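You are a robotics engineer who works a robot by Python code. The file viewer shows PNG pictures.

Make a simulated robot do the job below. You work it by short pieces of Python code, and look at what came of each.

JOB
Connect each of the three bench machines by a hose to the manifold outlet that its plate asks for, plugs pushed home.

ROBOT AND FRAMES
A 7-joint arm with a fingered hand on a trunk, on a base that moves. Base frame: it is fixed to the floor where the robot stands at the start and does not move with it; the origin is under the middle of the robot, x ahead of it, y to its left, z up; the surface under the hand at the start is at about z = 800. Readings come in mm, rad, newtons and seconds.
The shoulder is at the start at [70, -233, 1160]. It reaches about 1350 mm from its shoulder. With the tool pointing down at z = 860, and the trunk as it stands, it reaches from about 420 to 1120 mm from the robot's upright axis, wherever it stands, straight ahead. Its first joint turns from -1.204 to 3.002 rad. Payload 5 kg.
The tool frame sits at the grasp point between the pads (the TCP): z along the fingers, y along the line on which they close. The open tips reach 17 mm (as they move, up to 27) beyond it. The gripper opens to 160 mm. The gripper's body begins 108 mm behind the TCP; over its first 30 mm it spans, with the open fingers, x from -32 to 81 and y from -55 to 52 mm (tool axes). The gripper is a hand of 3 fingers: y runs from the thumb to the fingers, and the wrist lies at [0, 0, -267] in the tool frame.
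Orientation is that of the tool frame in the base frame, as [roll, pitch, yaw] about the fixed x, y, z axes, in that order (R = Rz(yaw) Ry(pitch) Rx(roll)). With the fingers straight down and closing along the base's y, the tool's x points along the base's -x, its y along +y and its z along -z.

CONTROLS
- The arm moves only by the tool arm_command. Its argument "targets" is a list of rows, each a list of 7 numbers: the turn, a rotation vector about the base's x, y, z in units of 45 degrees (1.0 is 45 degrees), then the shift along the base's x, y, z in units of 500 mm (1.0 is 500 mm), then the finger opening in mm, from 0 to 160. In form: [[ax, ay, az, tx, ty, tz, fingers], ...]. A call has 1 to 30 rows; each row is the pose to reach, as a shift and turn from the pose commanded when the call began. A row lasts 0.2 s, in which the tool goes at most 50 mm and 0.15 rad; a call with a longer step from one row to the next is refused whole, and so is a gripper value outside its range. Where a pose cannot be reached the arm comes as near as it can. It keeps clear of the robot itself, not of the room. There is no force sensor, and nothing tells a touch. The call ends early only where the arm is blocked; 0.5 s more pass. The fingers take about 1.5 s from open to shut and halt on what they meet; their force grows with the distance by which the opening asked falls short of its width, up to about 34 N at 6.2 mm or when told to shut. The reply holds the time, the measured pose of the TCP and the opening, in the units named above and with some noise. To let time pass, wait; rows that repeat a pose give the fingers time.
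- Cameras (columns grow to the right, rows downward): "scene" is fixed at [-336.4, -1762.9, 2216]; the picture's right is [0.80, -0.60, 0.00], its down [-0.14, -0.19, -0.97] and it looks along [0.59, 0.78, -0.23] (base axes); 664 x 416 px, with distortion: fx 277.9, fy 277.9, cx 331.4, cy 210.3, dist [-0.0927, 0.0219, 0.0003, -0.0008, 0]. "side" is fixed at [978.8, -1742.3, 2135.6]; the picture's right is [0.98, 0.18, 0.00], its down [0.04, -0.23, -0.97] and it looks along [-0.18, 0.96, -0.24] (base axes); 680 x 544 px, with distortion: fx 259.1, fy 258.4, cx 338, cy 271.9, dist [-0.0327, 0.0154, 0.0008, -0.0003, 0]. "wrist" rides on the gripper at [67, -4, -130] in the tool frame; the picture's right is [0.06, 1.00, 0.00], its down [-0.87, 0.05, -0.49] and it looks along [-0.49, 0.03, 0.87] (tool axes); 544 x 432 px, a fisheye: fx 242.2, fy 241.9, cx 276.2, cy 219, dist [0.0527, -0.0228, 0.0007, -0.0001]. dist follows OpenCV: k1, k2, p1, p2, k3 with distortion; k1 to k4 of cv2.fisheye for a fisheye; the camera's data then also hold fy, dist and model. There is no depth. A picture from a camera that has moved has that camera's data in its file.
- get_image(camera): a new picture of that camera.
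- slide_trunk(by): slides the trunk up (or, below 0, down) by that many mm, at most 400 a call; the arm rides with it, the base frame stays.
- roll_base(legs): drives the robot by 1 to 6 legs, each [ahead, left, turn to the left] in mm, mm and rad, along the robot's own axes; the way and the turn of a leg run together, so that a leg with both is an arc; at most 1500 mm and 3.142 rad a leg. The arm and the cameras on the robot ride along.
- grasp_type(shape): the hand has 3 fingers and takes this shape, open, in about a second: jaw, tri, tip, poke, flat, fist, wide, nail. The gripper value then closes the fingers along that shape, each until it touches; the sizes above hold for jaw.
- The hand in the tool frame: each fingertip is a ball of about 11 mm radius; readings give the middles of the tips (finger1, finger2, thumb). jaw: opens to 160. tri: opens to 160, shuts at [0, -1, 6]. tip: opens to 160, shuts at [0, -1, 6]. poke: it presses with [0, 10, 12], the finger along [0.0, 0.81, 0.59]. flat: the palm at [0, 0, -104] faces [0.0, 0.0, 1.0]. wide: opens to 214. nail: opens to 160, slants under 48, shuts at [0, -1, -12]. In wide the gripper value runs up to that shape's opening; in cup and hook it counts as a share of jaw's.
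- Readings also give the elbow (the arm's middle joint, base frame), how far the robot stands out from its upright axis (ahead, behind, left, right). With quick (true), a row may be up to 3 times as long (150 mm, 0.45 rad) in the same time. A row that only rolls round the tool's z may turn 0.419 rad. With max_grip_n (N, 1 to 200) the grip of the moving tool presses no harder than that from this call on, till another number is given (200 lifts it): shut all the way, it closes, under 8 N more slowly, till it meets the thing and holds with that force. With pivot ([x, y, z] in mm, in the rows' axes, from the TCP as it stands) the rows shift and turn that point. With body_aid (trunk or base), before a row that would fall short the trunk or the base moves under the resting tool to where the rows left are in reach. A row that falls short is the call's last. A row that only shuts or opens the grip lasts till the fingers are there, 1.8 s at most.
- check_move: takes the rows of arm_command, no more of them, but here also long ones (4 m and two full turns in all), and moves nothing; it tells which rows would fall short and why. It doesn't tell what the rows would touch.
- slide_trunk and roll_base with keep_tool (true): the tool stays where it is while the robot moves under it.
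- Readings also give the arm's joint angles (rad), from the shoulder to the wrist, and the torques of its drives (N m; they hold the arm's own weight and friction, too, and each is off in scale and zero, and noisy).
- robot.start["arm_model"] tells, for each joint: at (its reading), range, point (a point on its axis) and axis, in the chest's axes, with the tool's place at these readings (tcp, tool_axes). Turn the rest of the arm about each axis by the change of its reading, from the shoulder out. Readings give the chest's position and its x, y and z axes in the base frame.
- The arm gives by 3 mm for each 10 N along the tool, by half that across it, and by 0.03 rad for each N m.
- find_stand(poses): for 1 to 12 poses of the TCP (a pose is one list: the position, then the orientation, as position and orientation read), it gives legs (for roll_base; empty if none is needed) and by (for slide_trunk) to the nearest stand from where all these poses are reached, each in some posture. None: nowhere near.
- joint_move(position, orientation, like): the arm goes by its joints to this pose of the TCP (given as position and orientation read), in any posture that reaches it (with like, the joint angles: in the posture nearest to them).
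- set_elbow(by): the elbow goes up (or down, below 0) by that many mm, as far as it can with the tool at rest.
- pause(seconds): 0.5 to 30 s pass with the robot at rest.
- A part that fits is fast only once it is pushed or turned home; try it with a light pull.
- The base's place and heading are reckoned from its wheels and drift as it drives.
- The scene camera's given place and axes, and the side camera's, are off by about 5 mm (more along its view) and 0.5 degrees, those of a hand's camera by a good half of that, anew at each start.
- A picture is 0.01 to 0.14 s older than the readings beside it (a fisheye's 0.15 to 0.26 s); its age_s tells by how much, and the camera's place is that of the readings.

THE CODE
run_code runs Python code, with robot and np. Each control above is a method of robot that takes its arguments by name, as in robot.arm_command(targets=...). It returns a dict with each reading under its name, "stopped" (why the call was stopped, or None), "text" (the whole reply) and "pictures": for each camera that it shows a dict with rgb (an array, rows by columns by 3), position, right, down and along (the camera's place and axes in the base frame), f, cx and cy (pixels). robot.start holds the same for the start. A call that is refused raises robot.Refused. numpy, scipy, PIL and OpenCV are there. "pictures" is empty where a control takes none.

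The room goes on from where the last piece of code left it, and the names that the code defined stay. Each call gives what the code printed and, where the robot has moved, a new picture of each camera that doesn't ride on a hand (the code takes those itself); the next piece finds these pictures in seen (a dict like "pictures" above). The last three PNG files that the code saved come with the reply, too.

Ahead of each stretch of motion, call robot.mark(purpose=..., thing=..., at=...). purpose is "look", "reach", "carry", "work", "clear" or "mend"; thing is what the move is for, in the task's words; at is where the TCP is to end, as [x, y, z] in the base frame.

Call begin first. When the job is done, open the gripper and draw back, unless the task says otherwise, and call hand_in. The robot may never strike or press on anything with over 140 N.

Request:
begin()

```text
The code runs in /workdir/runs/start0.
time_s: 0.0
position: [664.8, 202.5, 984.0]
orientation: [-3.141, -0.001, 3.14]
grip_width: 159.7
shape: jaw
fingertips: [[15.0, 90.1, 7.1], [-15.0, 90.7, 7.6], [0.0, -92.8, 5.2]]
joint angles: [1.962, 0.047, -1.662, 1.665, -1.461, 0.377, 1.62]
joint torques: [47.04, 5.77, 15.7, -6.42, 0.28, -0.14, -0.04]
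elbow: [591.5, -224.0, 1371.5]
trunk travel left (down, up): [-550.0, 390.0]
robot x, y, heading: [1.5, 1.0, 0.004]
stands out: [715.0, 280.0, 305.0, 314.0]
chest position: [5.3, -0.8, 1159.5]
chest axes: [[1.0, 0.0, -0.0048], [0.0, 1.0, 0.0011], [0.0048, -0.0011, 1.0]]
at 0 s; pictures: scene, side
```

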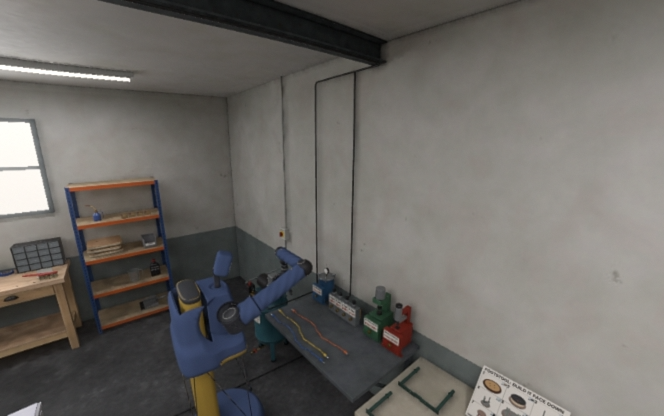

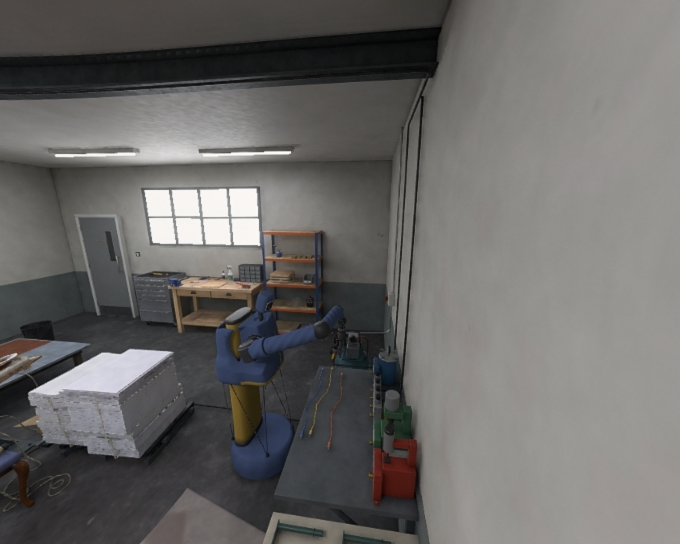

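```python
from PIL import Image
import cv2
print(robot.start.keys())
print(robot.start['arm_model'])
print(robot.start['pictures'].keys())
def save(a,n,box=None,s=1):
    im=Image.fromarray(a)
    if box: im=im.crop(box)
    im=im.resize((int(im.width*s),int(im.height*s)),Image.LANCZOS)
    im.save(n)
P=robot.start['pictures']
save(P['scene']['rgb'],'a.png',(240,240,440,400),6)
save(P['side']['rgb'],'b.png',(270,320,440,520),5)
r=robot.get_image(camera='wrist')
print(r['text'])
w=r['pictures']['wrist']
print({k:v for k,v in w.items() if k!='rgb'})
save(w['rgb'],'c.png',None,2)
```

```text
dict_keys(['stopped', 'text', 'time_s', 'position', 'orientation', 'grip_width', 'shape', 'fingertips', 'joint angles', 'joint torques', 'elbow', 'trunk travel left (down, up)', 'robot x, y, heading', 'stands out', 'chest position', 'chest axes', 'pictures', 'arm_model'])
{'at': [1.96123, 0.04695, -1.66243, 1.66452, -1.46119, 0.37769, 1.62036], 'range': [[-1.15192, 2.96706], [-0.40143, 2.56563], [-2.56563, 2.56563], [0.03491, 2.51327], [-1.46608, 1.46608], [-2.00713, 2.00713], [-3.00197, 3.00197]], 'point': [[64.5, -144.0, 1.0], [64.5, -231.9, 1.1], [219.8, -239.7, 65.9], [585.2, -220.5, 214.6], [616.5, 203.1, 185.0], [652.0, 204.7, 97.7], [652.5, 204.7, 42.7]], 'axis': [[0.0, -1.0, 0.0011], [0.385, -0.001, -0.9229], [0.9219, -0.0465, 0.3846], [-0.3794, 0.0924, 0.9206], [0.9252, 0.0467, 0.3766], [-0.0497, 0.9988, -0.0018], [0.0085, -0.0014, -1.0]], 'slides': [False, False, False, False, False, False, False], 'tcp': [654.3, 204.4, -169.0], 'tool_axes': [[-1.0, -0.0001, -0.0085], [-0.0001, 1.0, -0.0014], [0.0085, -0.0014, -1.0]]}
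dict_keys(['scene', 'wrist', 'side'])
taken
{'position': array([ 597.8,  196.8, 1115. ]), 'right': array([-0.0616,  0.9981,  0.0014]), 'down': array([0.8696, 0.0529, 0.4908]), 'along': array([ 0.4898,  0.0314, -0.8712]), 'f': 242.2, 'cx': 276.2, 'cy': 219.0, 'fy': 241.9, 'dist': array([ 0.0527, -0.0228,  0.0007, -0.0001]), 'model': 'fisheye', 'age_s': 0.236}
at 0 s; pictures: a.png, b.png, c.png
```

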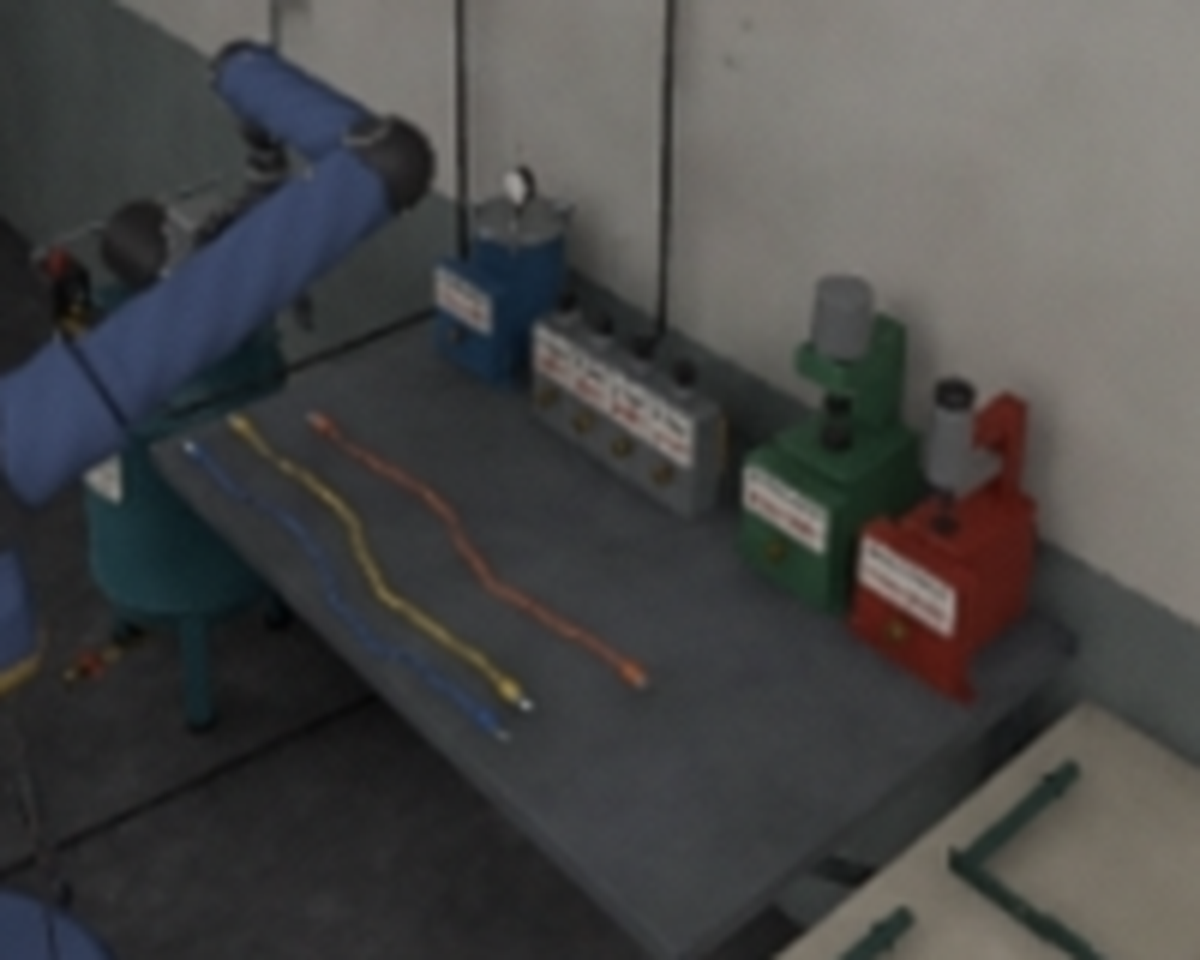

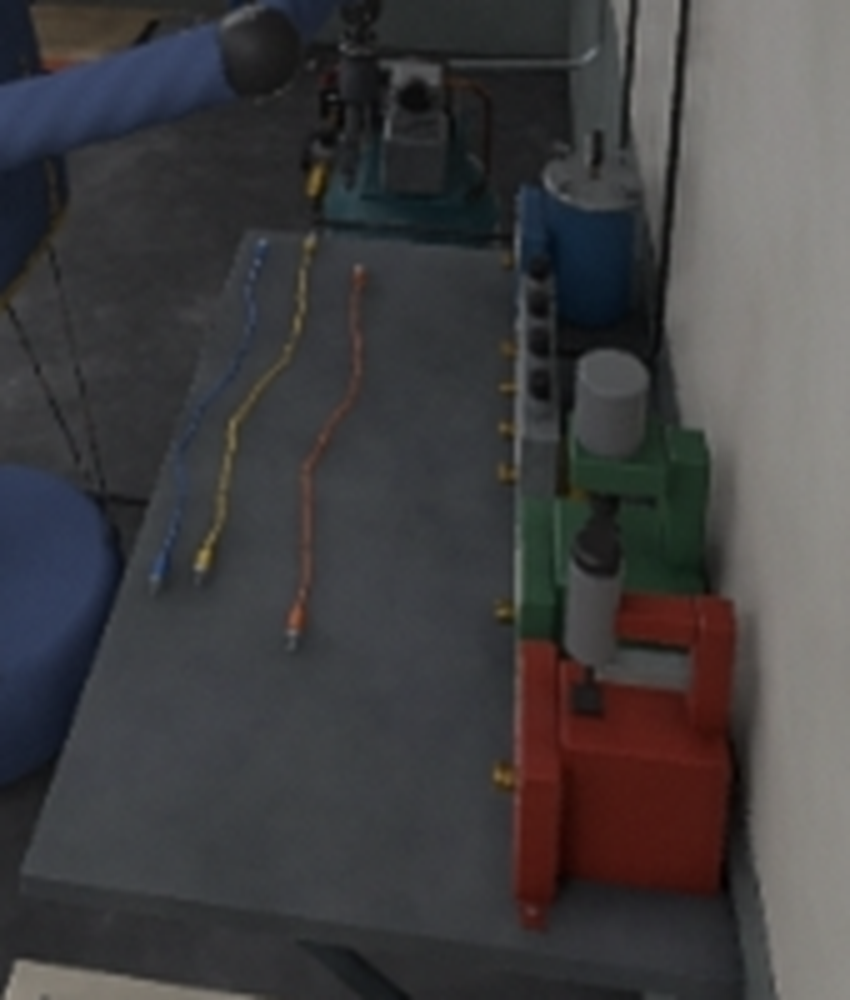

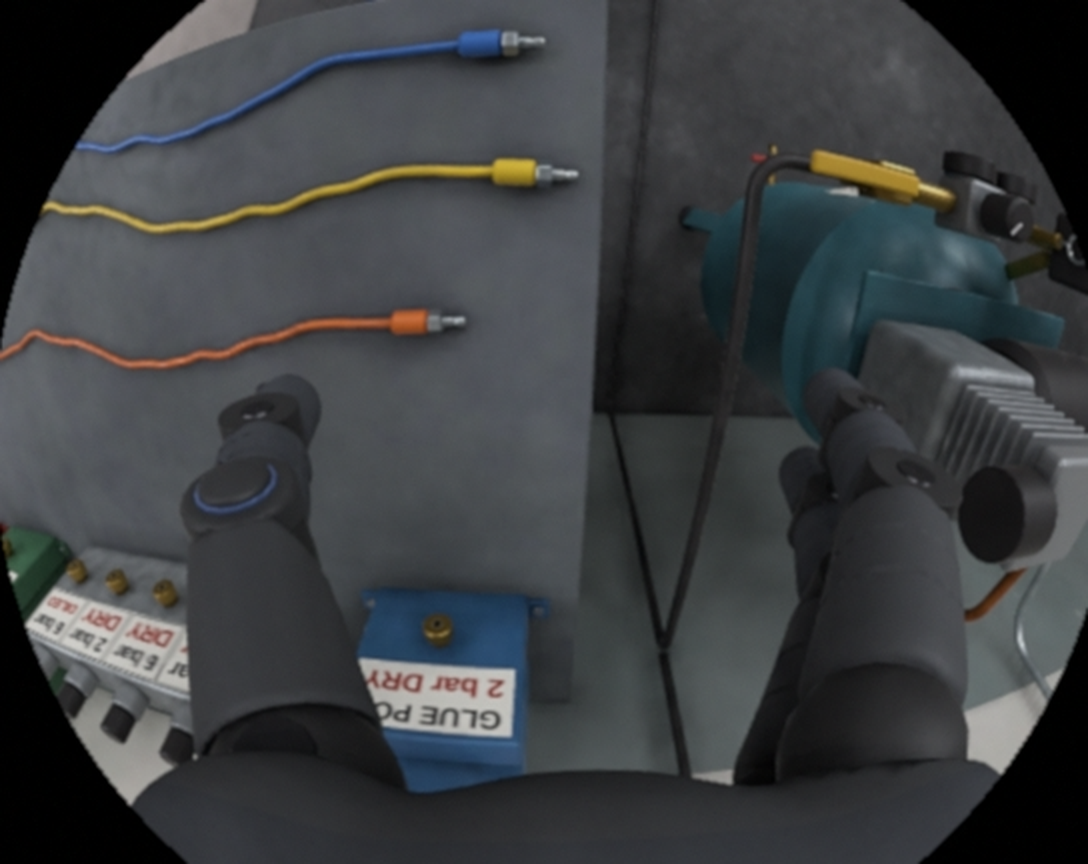

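```python
from scipy.spatial.transform import Rotation as Rot
def camR(c): return np.stack([c['right'],c['down'],c['along']],1)
def K(c): return np.array([[c['f'],0,c['cx']],[0,c.get('fy',c['f']),c['cy']],[0,0,1.]])
def ray(c,uv):
    p=np.array(uv,float).reshape(-1,1,2)
    if c.get('model')=='fisheye':
        x=(p[:,0,0]-c['cx'])/c['f']; y=(p[:,0,1]-c['cy'])/c['fy']
        td=np.hypot(x,y); t=td.copy(); k=c['dist']
        for i in range(30):
            t=td/(1+k[0]*t**2+k[1]*t**4+k[2]*t**6+k[3]*t**8)
        s=np.sin(t)/np.maximum(td,1e-9)
        d=np.stack([x*s,y*s,np.cos(t)],1)
    else:
        q=cv2.undistortPointsIter(p,K(c),np.array(c['dist'],float),None,None,(3,100,1e-9)).reshape(-1,2)
        d=np.c_[q,np.ones(len(q))]
    d=d@camR(c).T
    d/=np.linalg.norm(d,axis=1,keepdims=True)
    return d[0] if np.ndim(uv)==1 else d
def proj(c,X):
    X0=np.array(X,float); X=X0.reshape(-1,3)
    q=(X-c['position'])@camR(c)
    if c.get('model')=='fisheye':
        r=np.hypot(q[:,0],q[:,1]); t=np.arctan2(r,q[:,2]); k=c['dist']
        td=t*(1+k[0]*t**2+k[1]*t**4+k[2]*t**6+k[3]*t**8)
        u=np.stack([c['cx']+c['f']*td*q[:,0]/r, c['cy']+c['fy']*td*q[:,1]/r],1)
    else:
        u=cv2.projectPoints(q,np.zeros(3),np.zeros(3),K(c),np.array(c['dist'],float))[0].reshape(-1,2)
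    return u[0] if X0.ndim==1 else u
def onplane(c,uv,val,ax=2):
    d=ray(c,uv); o=np.array(c['position'],float)
    if d.ndim==1: return o+d*(val-o[ax])/d[ax]
    return o+d*((val-o[ax])/d[:,ax])[:,None]
def tri(obs):
    A=np.zeros((3,3));b=np.zeros(3)
    for c,uv in obs:
        d=ray(c,uv);M=np.eye(3)-np.outer(d,d);A+=M;b+=M@c['position']
    X=np.linalg.solve(A,b)
    return X,[np.round(proj(c,X)-np.array(uv),1) for c,uv in obs]
np.set_printoptions(precision=2,suppress=True,linewidth=160)
sc=P['scene'];sd=P['side'];w0=w
print({k:v for k,v in sc.items() if k!='rgb'})
A=lambda x,y:(240+(x+.5)/6-.5,240+(y+.5)/6-.5)
B=lambda x,y:(270+(x+.5)/5-.5,320+(y+.5)/5-.5)
C=lambda x,y:((x+.5)/2-.5,(y+.5)/2-.5)
for n,a,b,c in [('blueL',(197,455),(260,255),(481,44)),('yelL',(242,428),(309,250),(514,172)),('orL',(323,427),(359,280),(409,322)),
 ('blueR',(488,720),(159,570),None),('yelR',(510,690),(204,558),None),('orR',(631,671),(296,618),None),
 ('glue',(457,334),(505,260),(437,630)),('m1',(545,399),(505,349),None),('m2',(581,422),(505,387),(164,594)),('m3',(620,447),(505,429),(117,582)),('m4',(661,473),(505,473),(77,572)),('green',(775,551),(502,611),None),('red',(897,629),(502,775),None)]:
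    o=[(sc,A(*a)),(sd,B(*b))]
    print(n,*tri(o))
    if c: print('   w',*tri(o+[(w0,C(*c))]), onplane(w0,C(*c),808))
```

```text
{'position': array([ -336.4, -1762.9,  2216. ]), 'right': array([ 0.8, -0.6,  0. ]), 'down': array([-0.14, -0.19, -0.97]), 'along': array([ 0.59,  0.78, -0.23]), 'f': 277.9, 'cx': 331.4, 'cy': 210.3, 'fy': 277.9, 'dist': array([-0.09,  0.02,  0.  , -0.  ,  0.  ]), 'model': 'radial', 'age_s': 0.069}
blueL [492.17 147.49 806.25] [array([0.5, 1.6]), array([ 0.2, -1.7])]
   w [497.7  150.35 802.31] [array([1. , 1.6]), array([ 0.9, -1.4]), array([ 1.6, -7.8])] [509.76 149.9  808.  ]
yelL [572.85 168.79 809.31] [array([0.4, 1.4]), array([ 0.2, -1.5])]
   w [579.06 173.57 805.68] [array([0.8, 1.2]), array([ 1. , -1.3]), array([ 0.6, -8.5])] [589.59 173.49 808.  ]
orL [670.31 105.81 806.87] [array([0.4, 1.3]), array([ 0.2, -1.5])]
   w [676.14 107.06 807.61] [array([0.9, 0.9]), array([ 0.9, -1.6]), array([-0.2, -8.2])] [687.4  106.91 808.  ]
blueR [ 528.61 -511.72  815.09] [array([0.7, 1.6]), array([ 0.4, -2. ])]
yelR [ 577.25 -484.95  813.3 ] [array([0.6, 1.4]), array([ 0.3, -1.7])]
orR [ 706.66 -546.05  813.26] [array([0.7, 1.4]), array([ 0.3, -2. ])]
glue [907.93 110.74 871.56] [array([0.4, 1.3]), array([ 0.1, -1.6])]
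   w [912.21 120.04 868.33] [array([0.3, 1. ]), array([ 0.7, -1.9]), array([-1.9, -3.7])] [1000.77  104.05  808.  ]
m1 [920.54 -93.59 861.32] [array([0.4, 1.2]), array([ 0.1, -1.5])]
m2 [ 925.36 -171.59  861.42] [array([0.5, 1.3]), array([ 0.1, -1.8])]
   w [ 929.28 -169.38  863.28] [array([0.7, 0.8]), array([ 0.7, -2.1]), array([-0.8, -4.4])] [1019.01 -256.35  808.  ]
m3 [ 930.29 -251.92  861.77] [array([0.6, 1.4]), array([ 0.1, -2. ])]
   w [ 934.54 -248.44  861.94] [array([0.7, 1. ]), array([ 0.8, -2.3]), array([-0.8, -3.6])] [1021.24 -349.94  808.  ]
m4 [ 935.1  -331.76  863.29] [array([0.6, 1.4]), array([ 0.1, -2.1])]
   w [ 939.35 -328.17  862.87] [array([0.7, 1.1]), array([ 0.8, -2.3]), array([-0.7, -3.1])] [1027.45 -449.51  808.  ]
green [ 944.27 -537.66  861.77] [array([0.7, 1.4]), array([ 0.1, -2.3])]
red [ 956.18 -727.64  863.01] [array([0.9, 1.5]), array([ 0.2, -2.7])]
at 0 s; pictures: none, as the robot has not moved
```

```python
np.set_printoptions(precision=4,suppress=True,linewidth=160)
print(sc['right'],sc['down'],sc['along'])
def shot(cam='wrist',n=6):
    L=[robot.get_image(camera=cam) for i in range(n)]
    cs=[l['pictures'][cam] for l in L]
    c=dict(cs[-1])
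    c['rgbf']=np.mean([x['rgb'].astype(float) for x in cs],0)
    c['rgb']=np.clip(c['rgbf']+.5,0,255).astype(np.uint8)
    c['position']=np.mean([x['position'] for x in cs],0)
    M=np.mean([camR(x) for x in cs],0);U,S,Vt=np.linalg.svd(M);M=U@Vt
    c['right'],c['down'],c['along']=M.T
    c['psd']=np.std([x['position'] for x in cs],0)
    c['rsd']=np.std([x['along'] for x in cs],0)
    c['last']=L[-1]
    return c
w0=shot(n=8)
print(w0['position'],w0['psd'],w0['rsd'],[k for k in w0['last']])
s0=shot('scene',8); d0=shot('side',8)
def gam(a,g=0.7): return (255*(np.clip(a,0,255)/255.)**g).astype(np.uint8)
save(gam(s0['rgbf']),'a.png',(305,275,420,360),10)
save(gam(w0['rgbf']),'b.png',(180,10,310,180),6)
save(gam(w0['rgbf'])[::-1,::-1],'c.png',(544-280,432-400,544,432-250),4)
```

```text
[ 0.7976 -0.6032  0.    ] [-0.1411 -0.1866 -0.9723] [ 0.5865  0.7754 -0.2339]
[ 597.8  196.8 1115. ] [0. 0. 0.] [0. 0. 0.] ['stopped', 'text', 'taken', 'pictures']
at 0 s; pictures: a.png, b.png, c.png
```

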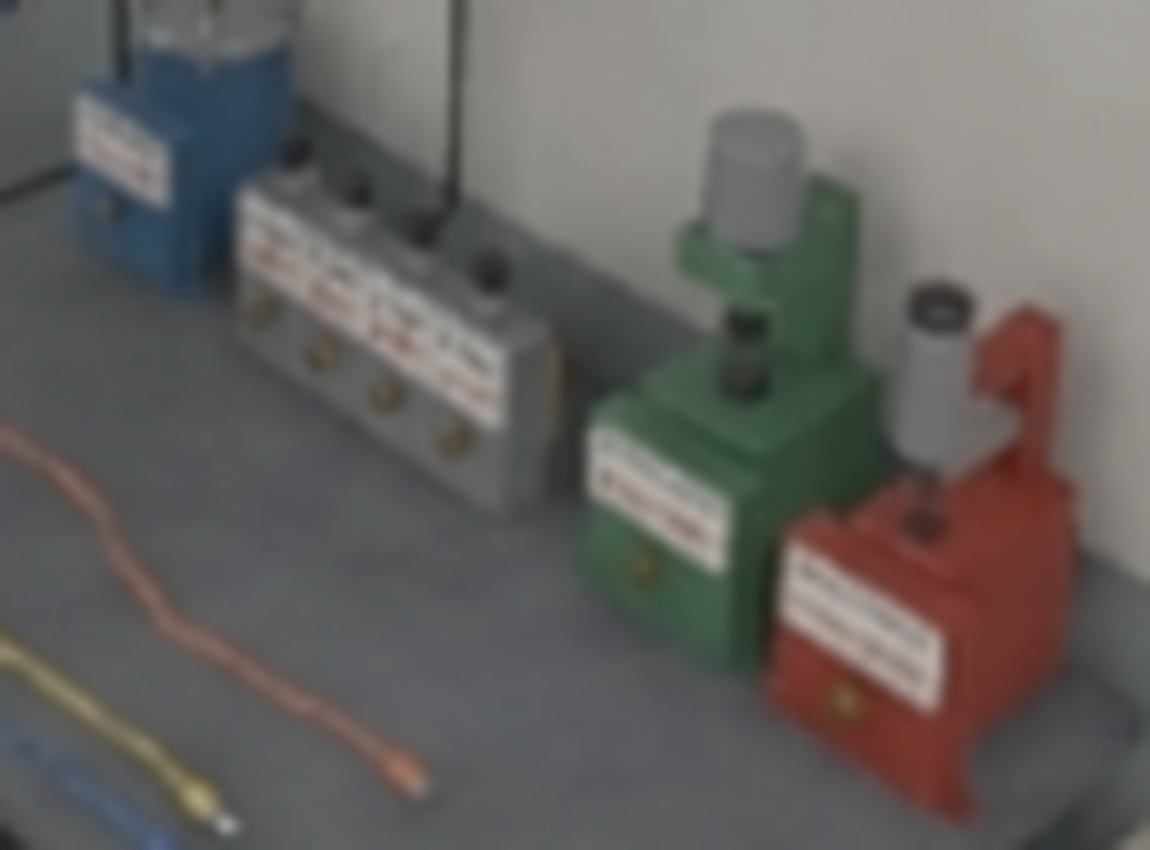

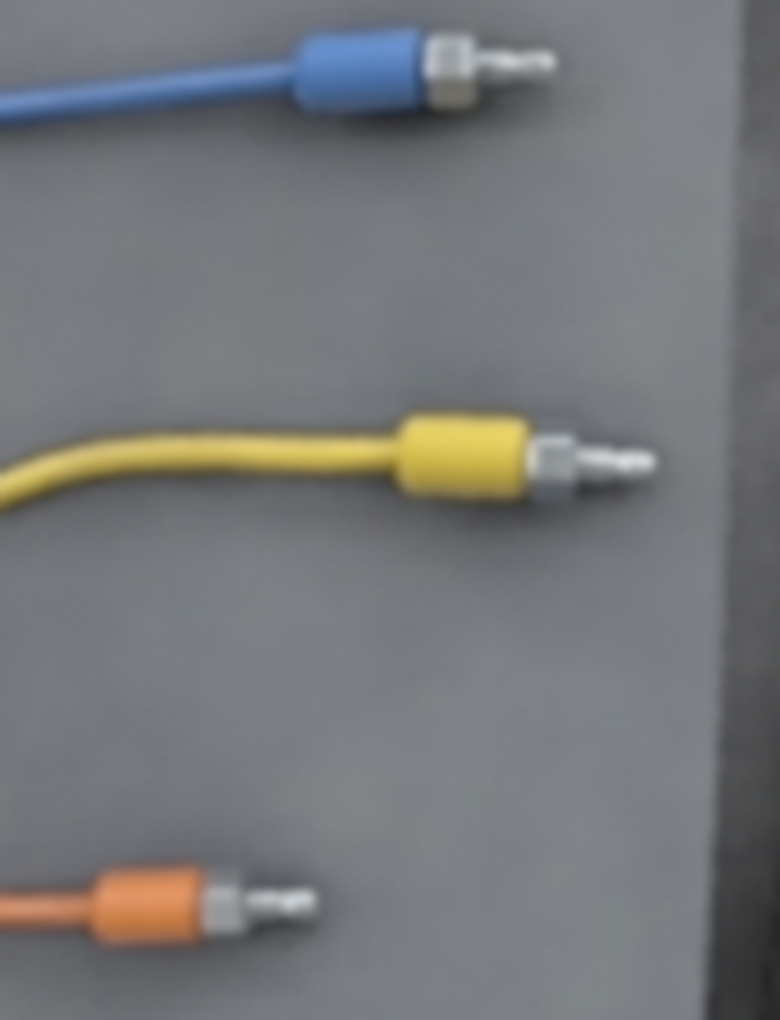

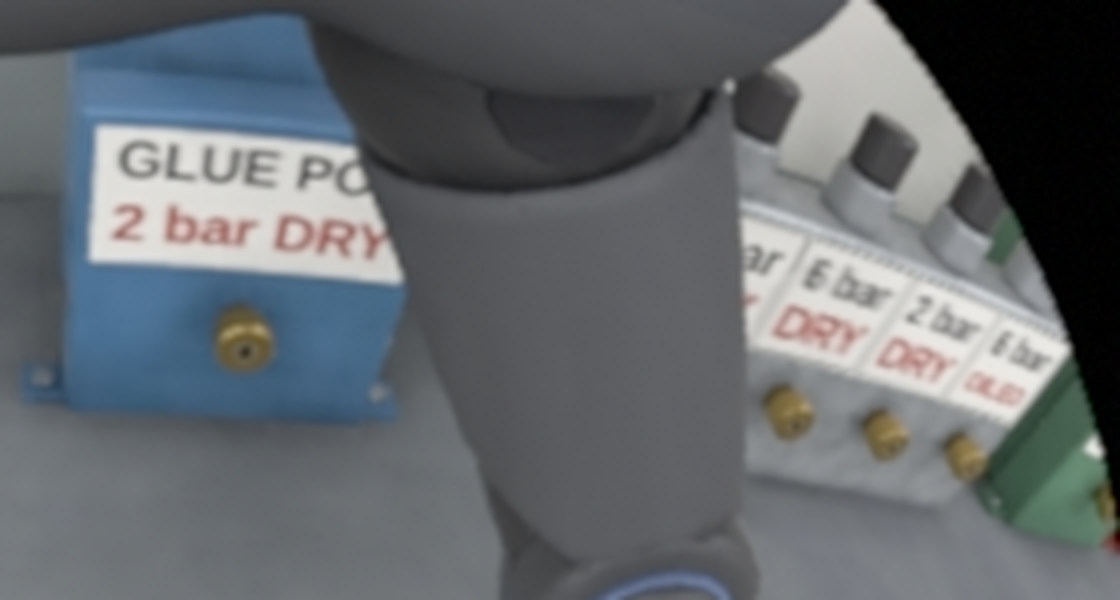

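```python
np.set_printoptions(precision=2,suppress=True,linewidth=160)
def Rtool(yaw): # yaw: direction in which the plug points (tool -x), degrees from base +x
    return Rot.from_euler('z',yaw,degrees=True)*Rot.from_matrix(np.diag([-1.,1,-1]))
cmd={'p':np.array(robot.start['position'],float),'R':Rtool(0),'g':160.}
def row(p,R,g):
    return list((R*cmd['R'].inv()).as_rotvec()/(np.pi/4))+list((np.array(p,float)-cmd['p'])/500)+[float(g)]
for n,(u,v) in dict(rear=(95,908),front=(203,904),hexf=(245,902),tip=(319,901),top=(150,869),bot=(150,944),
    yrear=(397,455),yfront=(528,457),yhexf=(577,459),ytip=(657,461),brear=(297,76),bfront=(420,69),bhexf=(474,68),btip=(557,64)).items():
    print(n,onplane(w0,(180+(u+.5)/6-.5,10+(v+.5)/6-.5),809))
def chk(seq):
    rows=[];pr=cmd['R']
    r=robot.check_move(targets=[row(p,Rtool(y),40) for p,y in seq]); print(r['text'])
chk([((687,112,880),90),((687,112,815),90),((760,112,880),45),((880,118,862),3),((870,118,930),3),((710,-550,900),-90),((710,-550,815),-90),((800,-400,880),-45),((900,-250,862),3)])
chk([((590,175,880),90),((590,175,815),90),((760,0,880),45),((890,-94,862),3),((870,-94,930),3),((585,-490,900),-90),((585,-490,815),-90),((800,-500,880),-45),((915,-537,862),3)])
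chk([((510,155,880),90),((510,155,815),90),((760,-100,880),45),((905,-330,862),3),((870,-330,930),3),((535,-515,900),-90),((535,-515,815),-90),((800,-600,880),-45),((930,-728,862),3)])
```

```text
rear [687.54  94.83 809.  ]
front [686.13 119.85 809.  ]
hexf [685.42 129.35 809.  ]
tip [684.66 145.82 809.  ]
top [678.37 108.08 809.  ]
bot [695.71 107.25 809.  ]
yrear [589.6 160.4 809. ]
yfront [589.05 186.44 809.  ]
yhexf [588.92 196.15 809.  ]
ytip [588.22 211.97 809.  ]
brear [510.42 136.88 809.  ]
bfront [509.19 160.93 809.  ]
bhexf [508.79 171.36 809.  ]
btip [507.28 187.28 809.  ]
every row is in reach
fingertips at the last pose, as now bent (base frame): [[878.0, -160.0, 856.0], [908.0, -159.0, 856.0], [903.0, -341.0, 858.0]]
every row is in reach
fingertips at the last pose, as now bent (base frame): [[893.0, -447.0, 856.0], [923.0, -446.0, 856.0], [918.0, -628.0, 858.0]]
every row is in reach
fingertips at the last pose, as now bent (base frame): [[908.0, -638.0, 856.0], [938.0, -637.0, 856.0], [933.0, -819.0, 858.0]]
at 0 s; pictures: scene, side
```

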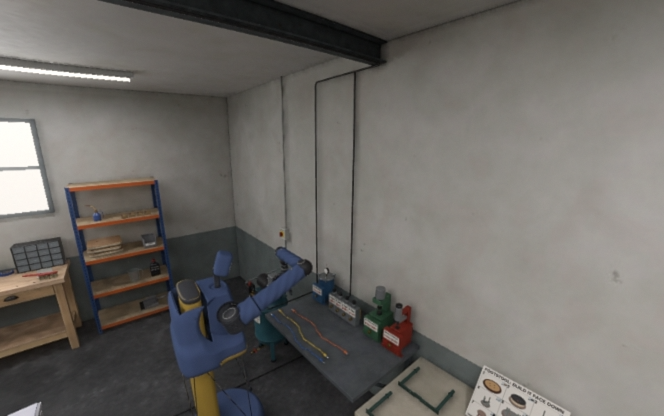

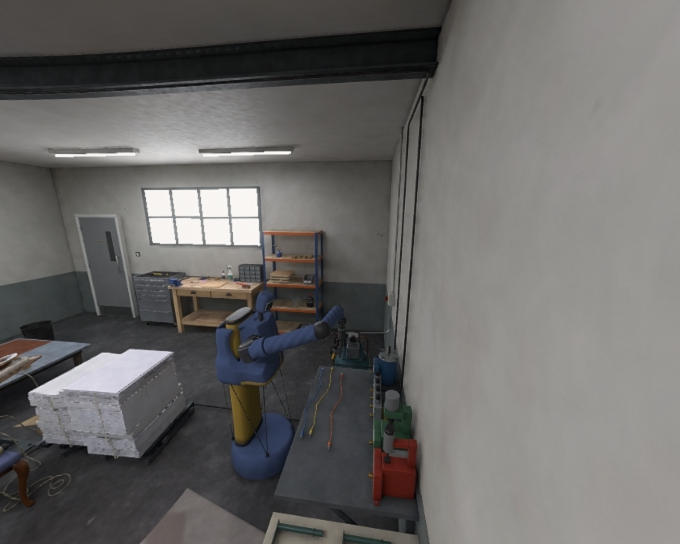

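```python
from scipy.interpolate import PchipInterpolator
cmd['yaw']=0.;cmd['pitch']=0.
def Rt(yaw,pitch=0.): # pitch>0: plug's nose up
    return Rot.from_euler('z',yaw,degrees=True)*Rot.from_euler('y',-pitch,degrees=True)*Rot.from_matrix(np.diag([-1.,1,-1]))
LOG=[]
def plan(wps,step=42.,rstep=0.135,nmin=2):
    # wps: (pos,yaw,grip[,pitch]); one flowing path through them
    Q=[list(cmd['p'])+[cmd['yaw'],cmd['g'],cmd['pitch']]]
    for wv in wps: Q.append(list(wv[0])+[wv[1],wv[2],wv[3] if len(wv)>3 else 0.])
    Q=np.array(Q,float)
    cost=lambda D:np.maximum(np.linalg.norm(D[:,:3],axis=1)/step,np.radians(np.hypot(D[:,3],D[:,5]))/rstep)
    s=np.r_[0,np.cumsum(np.maximum(cost(np.diff(Q,axis=0)),1e-3))]
    f=PchipInterpolator(s,Q) if len(Q)>2 else (lambda t:Q[0]+np.outer(t/s[-1],Q[1]-Q[0]))
    D=f(np.linspace(0,s[-1],600)); c=np.r_[0,np.cumsum(np.maximum(cost(np.diff(D,axis=0)),1e-9))]
    n=max(nmin,int(np.ceil(c[-1])))
    while True:
        v=np.minimum(1,np.minimum(np.arange(1,n+1),np.arange(n,0,-1))/2.5)
        u=np.cumsum(v)/v.sum()*c[-1]
        if np.diff(np.r_[0,u]).max()<=1.0: break
        n+=1
    return np.stack([np.interp(u,c,D[:,k]) for k in range(6)],1)
def send(T,**kw):
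    rows=[row(t[:3],Rt(t[3],t[5]),t[4]) for t in T]
    r=robot.arm_command(targets=rows,**kw)
    t=T[-1]; cmd.update(p=np.array(t[:3],float),yaw=t[3],g=t[4],pitch=t[5],R=Rt(t[3],t[5]))
    LOG.append((dict(cmd),r)); rep(r); return r
def rep(r):
    Rm=Rot.from_euler('xyz',r['orientation'])
    print('t',r['time_s'],'stop',r['stopped'],'cmd',cmd['p'],'err',np.array(r['position'])-cmd['p'],'roterr deg',np.degrees((Rm*cmd['R'].inv()).as_rotvec()),'grip',r['grip_width'])
    print('   tips',r['fingertips'],'q',r['joint angles'],'tau',r['joint torques'])
def go(wps,step=42.,rstep=0.135,nmin=2,**kw):
    T=plan(wps,step,rstep,nmin); assert len(T)<=30,len(T)
    return send(T,**kw)
robot.mark(purpose='reach',thing='left plug of the orange hose',at=[687,106,818])
r=go([((686.9,105.8,862),93.2,45)])
print(r['text'])
w1=shot()
save(gam(w1['rgbf']),'c.png',None,2)
```

```text
t 4.0 stop None cmd [686.9 105.8 862. ] err [-1.  -0.6  1. ] roterr deg [ 0.21  0.28 -0.06] grip 44.6
   tips [[15.4, 33.2, 6.2], [-14.7, 33.0, 6.6], [-0.4, -34.2, 4.7]] q [2.119, 0.096, -2.143, 1.834, -0.942, 0.401, 0.082] tau [44.96, 9.7, 11.5, -6.87, 0.43, -0.38, 0.1]
time_s: 4.0
position: [685.9, 105.2, 863.0]
orientation: [3.137, 0.004, -1.516]
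grip_width: 44.6
shape: jaw
fingertips: [[15.4, 33.2, 6.2], [-14.7, 33.0, 6.6], [-0.4, -34.2, 4.7]]
joint angles: [2.119, 0.096, -2.143, 1.834, -0.942, 0.401, 0.082]
joint torques: [44.96, 9.7, 11.5, -6.87, 0.43, -0.38, 0.1]
elbow: [561.0, -253.7, 1436.8]
joints allow a turn about the tool's z of: [2.967, -3.316]
trunk travel left (down, up): [-550.0, 390.0]
robot x, y, heading: [1.5, 1.0, 0.004]
stands out: [770.0, 280.0, 280.0, 346.0]
chest position: [4.9, -2.1, 1158.7]
chest axes: [[1.0, 0.0, -0.0047], [0.0, 1.0, 0.0015], [0.0047, -0.0015, 1.0]]
at 4 s; pictures: scene, side, c.png
```

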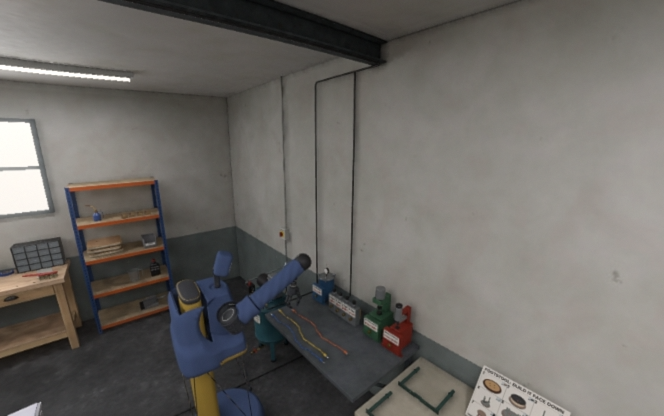

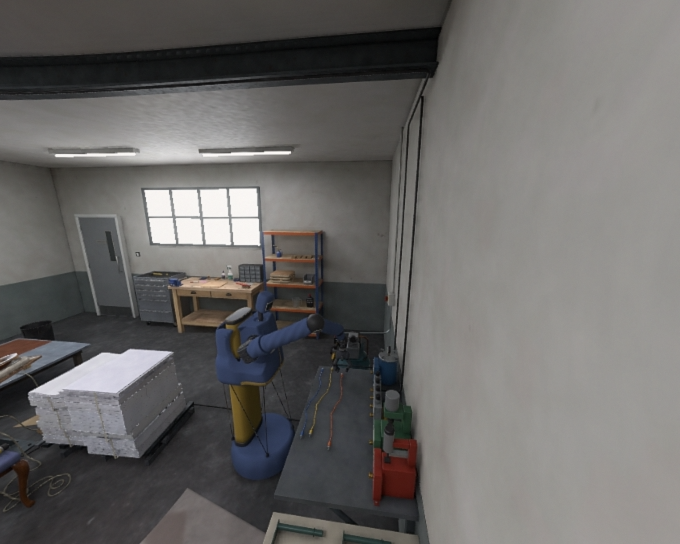

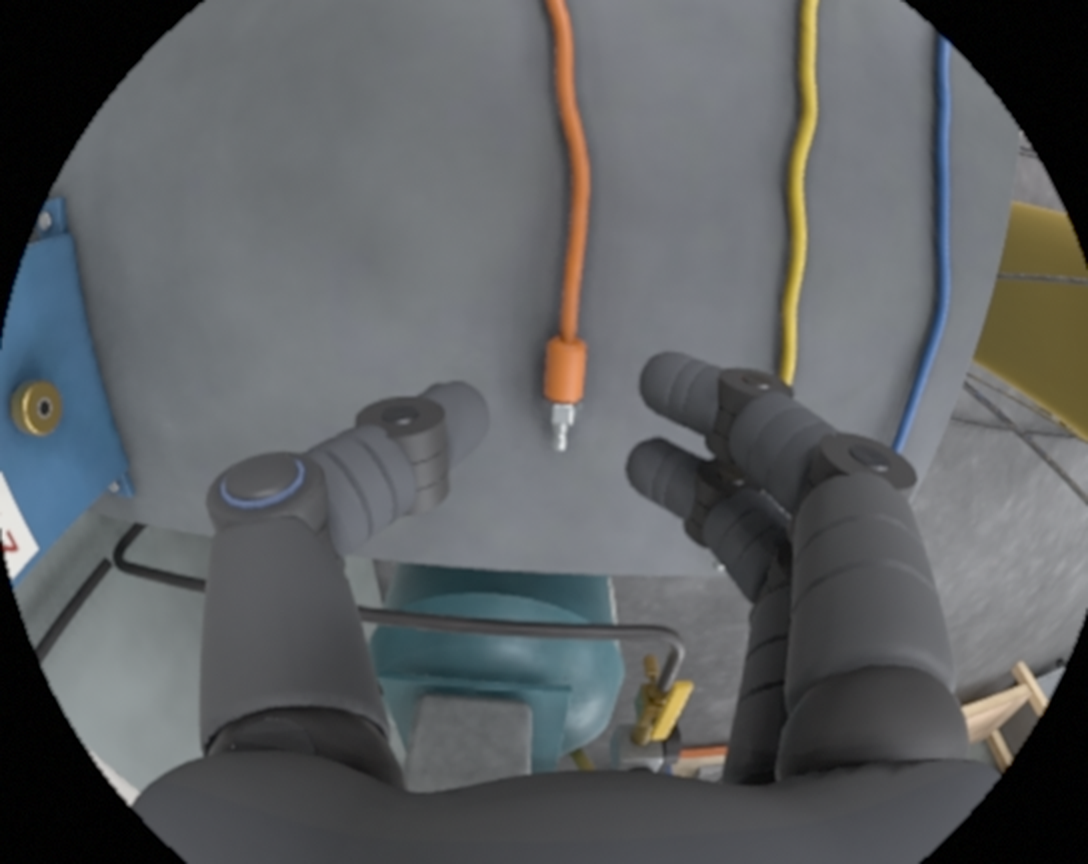

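```python
from PIL import ImageDraw
def toolpose(r): return np.array(r['position'],float),Rot.from_euler('xyz',r['orientation']).as_matrix()
def zoom(c,box,s,name,pts=(),lines=(),g=0.7,grid=10):
    im=Image.fromarray(gam(c['rgbf'],g)).crop(box); im=im.resize((im.width*s,im.height*s),Image.BICUBIC)
    d=ImageDraw.Draw(im); T=lambda p:((p[0]-box[0]+.5)*s-.5,(p[1]-box[1]+.5)*s-.5)
    if grid:
        for u in range((box[0]//grid+1)*grid,box[2],grid):
            x=T((u,0))[0]; d.line([(x,0),(x,8)],fill='yellow'); d.text((x+2,8),str(u),fill='yellow')
        for v in range((box[1]//grid+1)*grid,box[3],grid):
            y=T((0,v))[1]; d.line([(0,y),(8,y)],fill='yellow'); d.text((10,y-5),str(v),fill='yellow')
    for p in pts:
        x,y=T(p); d.line([(x-5,y),(x+5,y)],fill='lime'); d.line([(x,y-5),(x,y+5)],fill='lime')
    for l in lines: d.line([T(p) for p in l],fill='cyan')
    if name: im.save(name)
    return im
def circ(cen,n,rad,k=48):
    n=np.array(n,float);n/=np.linalg.norm(n);a=np.cross(n,[0.123,0.2,1]);a/=np.linalg.norm(a);b=np.cross(n,a)
    t=np.linspace(0,2*np.pi,k+1); return np.array(cen)+rad*(np.outer(np.cos(t),a)+np.outer(np.sin(t),b))
w1['r']=r; w0['r']=robot.start
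for c in (w0,w1):
    p,Rm=toolpose(c['r']); print((c['position']-p)@Rm, (Rm.T@camR(c)).T.round(4).tolist())
p,Rm=toolpose(r)
L=[proj(w1,circ(p+Rm@np.array(t),p+Rm@np.array(t)-w1['position'],11)) for t in r['fingertips']]
pl=np.array([[687.54,94.83,809],[686.13,119.85,809],[685.42,129.35,809],[684.66,145.82,809]])
zoom(w1,(200,150,370,270),7,'a.png',proj(w1,pl),L)
zoom(w1,(0,170,60,240),12,'b.png')
zoom(w0,(190,290,250,340),14,'c.png')
```

```text
[  67.12   -5.88 -130.93] [[0.0631, 0.998, -0.0019], [-0.8691, 0.054, -0.4917], [-0.4906, 0.0327, 0.8707]]
[  66.66   -2.63 -130.08] [[0.0636, 0.998, -0.0003], [-0.8694, 0.0553, -0.4909], [-0.4899, 0.0314, 0.8712]]
at 4 s; pictures: a.png, b.png, c.png
```

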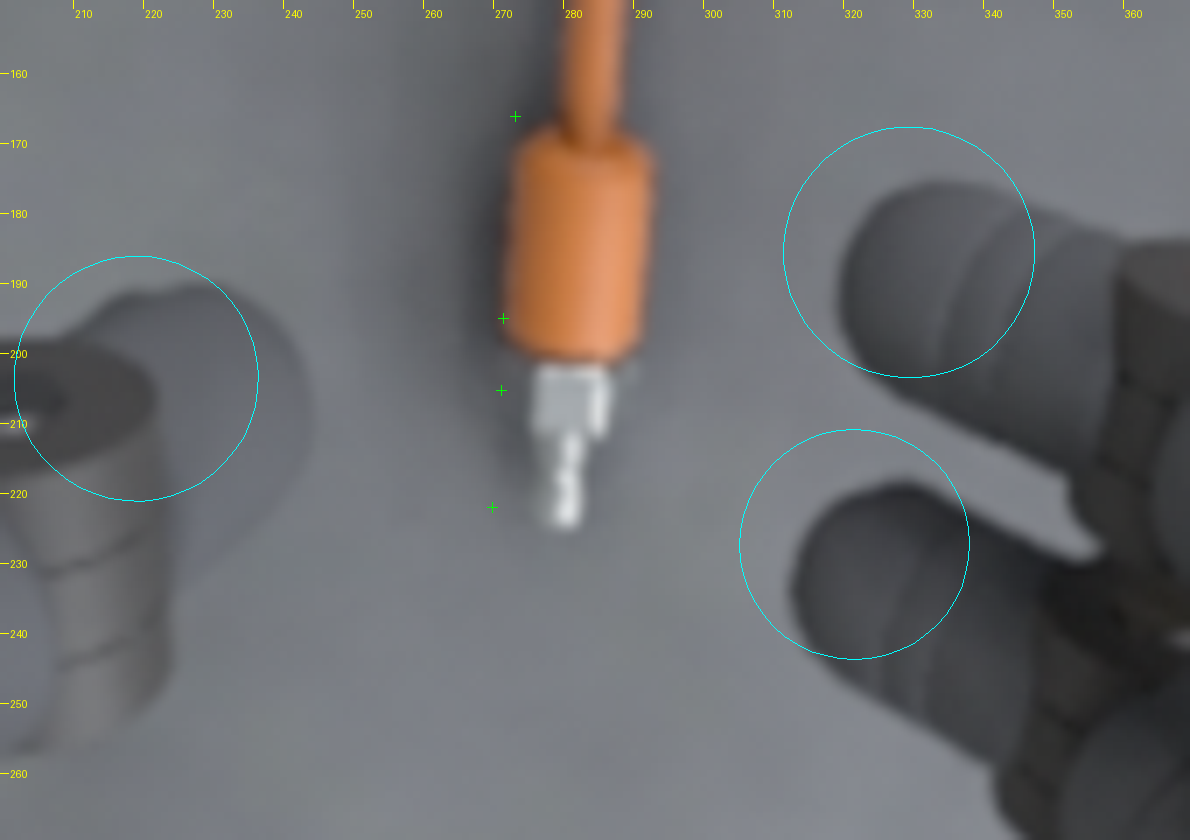

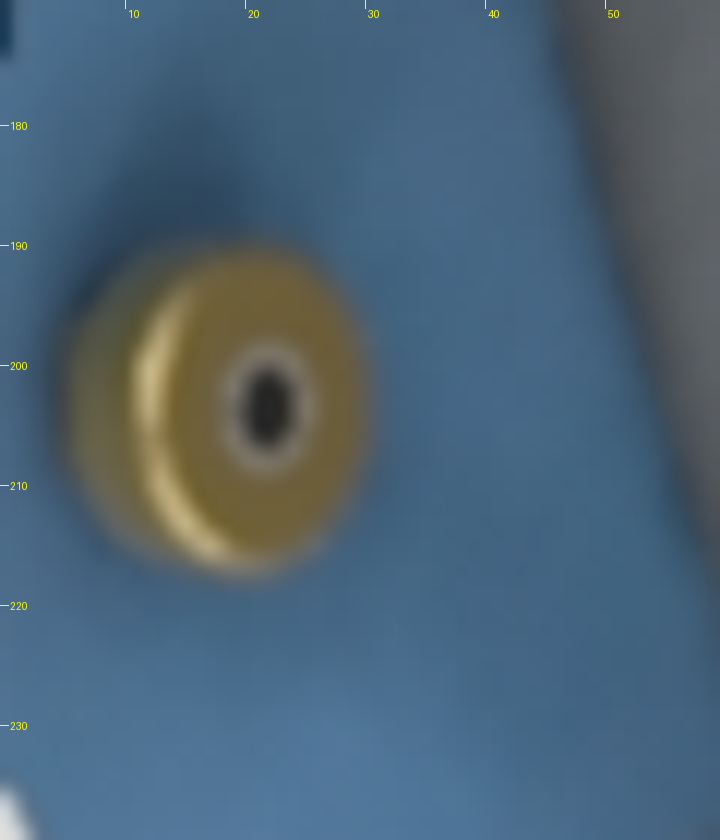

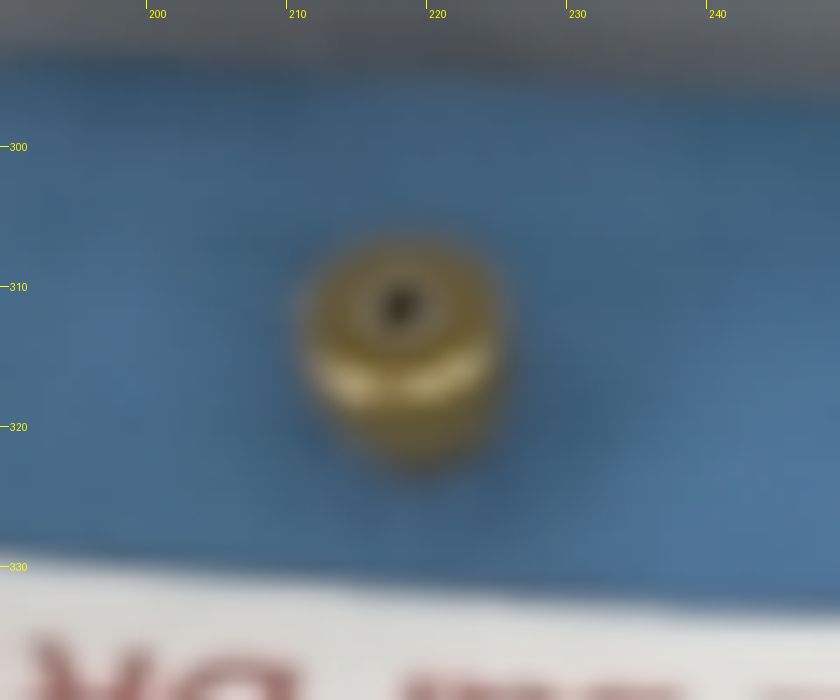

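```python
np.set_printoptions(precision=4,suppress=True,linewidth=160)
print(P['wrist']['position'],P['wrist']['along'],w0['position'],w0['along'])
print(r['pictures'].keys())
if 'wrist' in r['pictures']: print(r['pictures']['wrist']['position'],r['pictures']['wrist']['along'])
print(w1['position'],w1['psd'],w1['along'],w1['rsd'])
import time
for i in range(4):
    x=robot.get_image(camera='wrist'); c=x['pictures']['wrist']; print(c['position'],c['along'],c['right'],c['age_s'],x['taken'])
    time.sleep(0.2)
x=robot.check_move(targets=[[0,0,0,0,0,0,45]]); print({k:v for k,v in x.items() if k!='pictures'})
```

```text
[ 597.8  196.8 1115. ] [ 0.4898  0.0314 -0.8712] [ 597.8  196.8 1115. ] [ 0.4898  0.0314 -0.8713]
dict_keys([])
[692.8  38.3 992.8] [0. 0. 0.] [-0.0624  0.4907 -0.8691] [0. 0. 0.]
[692.8  38.3 992.8] [-0.0624  0.4908 -0.8691] [-0.993  -0.1182  0.0046] 0.23 
[692.8  38.3 992.8] [-0.0624  0.4908 -0.8691] [-0.993  -0.1182  0.0046] 0.23 
[692.8  38.3 992.8] [-0.0624  0.4908 -0.8691] [-0.993  -0.1182  0.0046] 0.23 
[692.8  38.3 992.8] [-0.0624  0.4908 -0.8691] [-0.993  -0.1182  0.0046] 0.23 
{'stopped': None, 'text': 'every row is in reach\nfingertips at the last pose, as now bent (base frame): [[653.0, 90.0, 857.0], [651.0, 120.0, 857.0], [719.0, 108.0, 858.0]]', 'every row is in reach': '', 'fingertips at the last pose, as now bent (base frame)': [[653.0, 90.0, 857.0], [651.0, 120.0, 857.0], [719.0, 108.0, 858.0]]}
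at 4 s; pictures: scene, side
```

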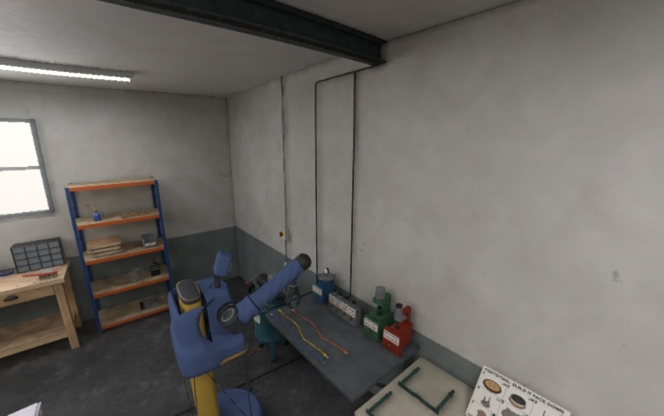

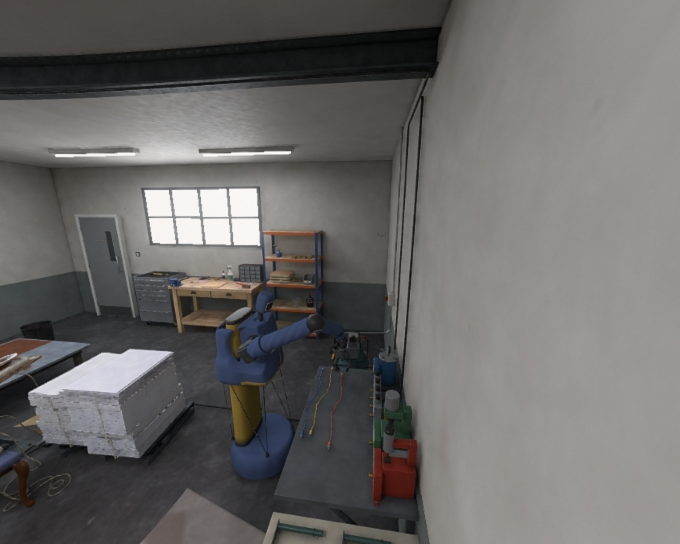

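```python
def sheet(items,name,cols=3):
    ims=[zoom(*it[:3],None,*it[3:]) for it in items]
    W=max(i.width for i in ims);H=max(i.height for i in ims)
    S=Image.new('RGB',(W*cols,H*((len(ims)+cols-1)//cols)))
    for k,i in enumerate(ims): S.paste(i,((k%cols)*W,(k//cols)*H))
    S.save(name)
sheet([(w0,(170,285,200,315),12),(w0,(255,288,285,318),12),(w1,(8,95,38,125),12),(w1,(43,228,73,258),12),(w1,(345,268,375,298),12),(w0,(315,305,345,335),12)],'a.png')
sheet([(w0,(115,175,175,235),9),(w0,(385,175,445,235),9),(w0,(380,215,440,275),9),(w0,(185,140,245,200),9)],'b.png',2)
zoom(w1,(40,250,130,310),10,'c.png')
```

```text
at 4 s; pictures: a.png, b.png, c.png
```

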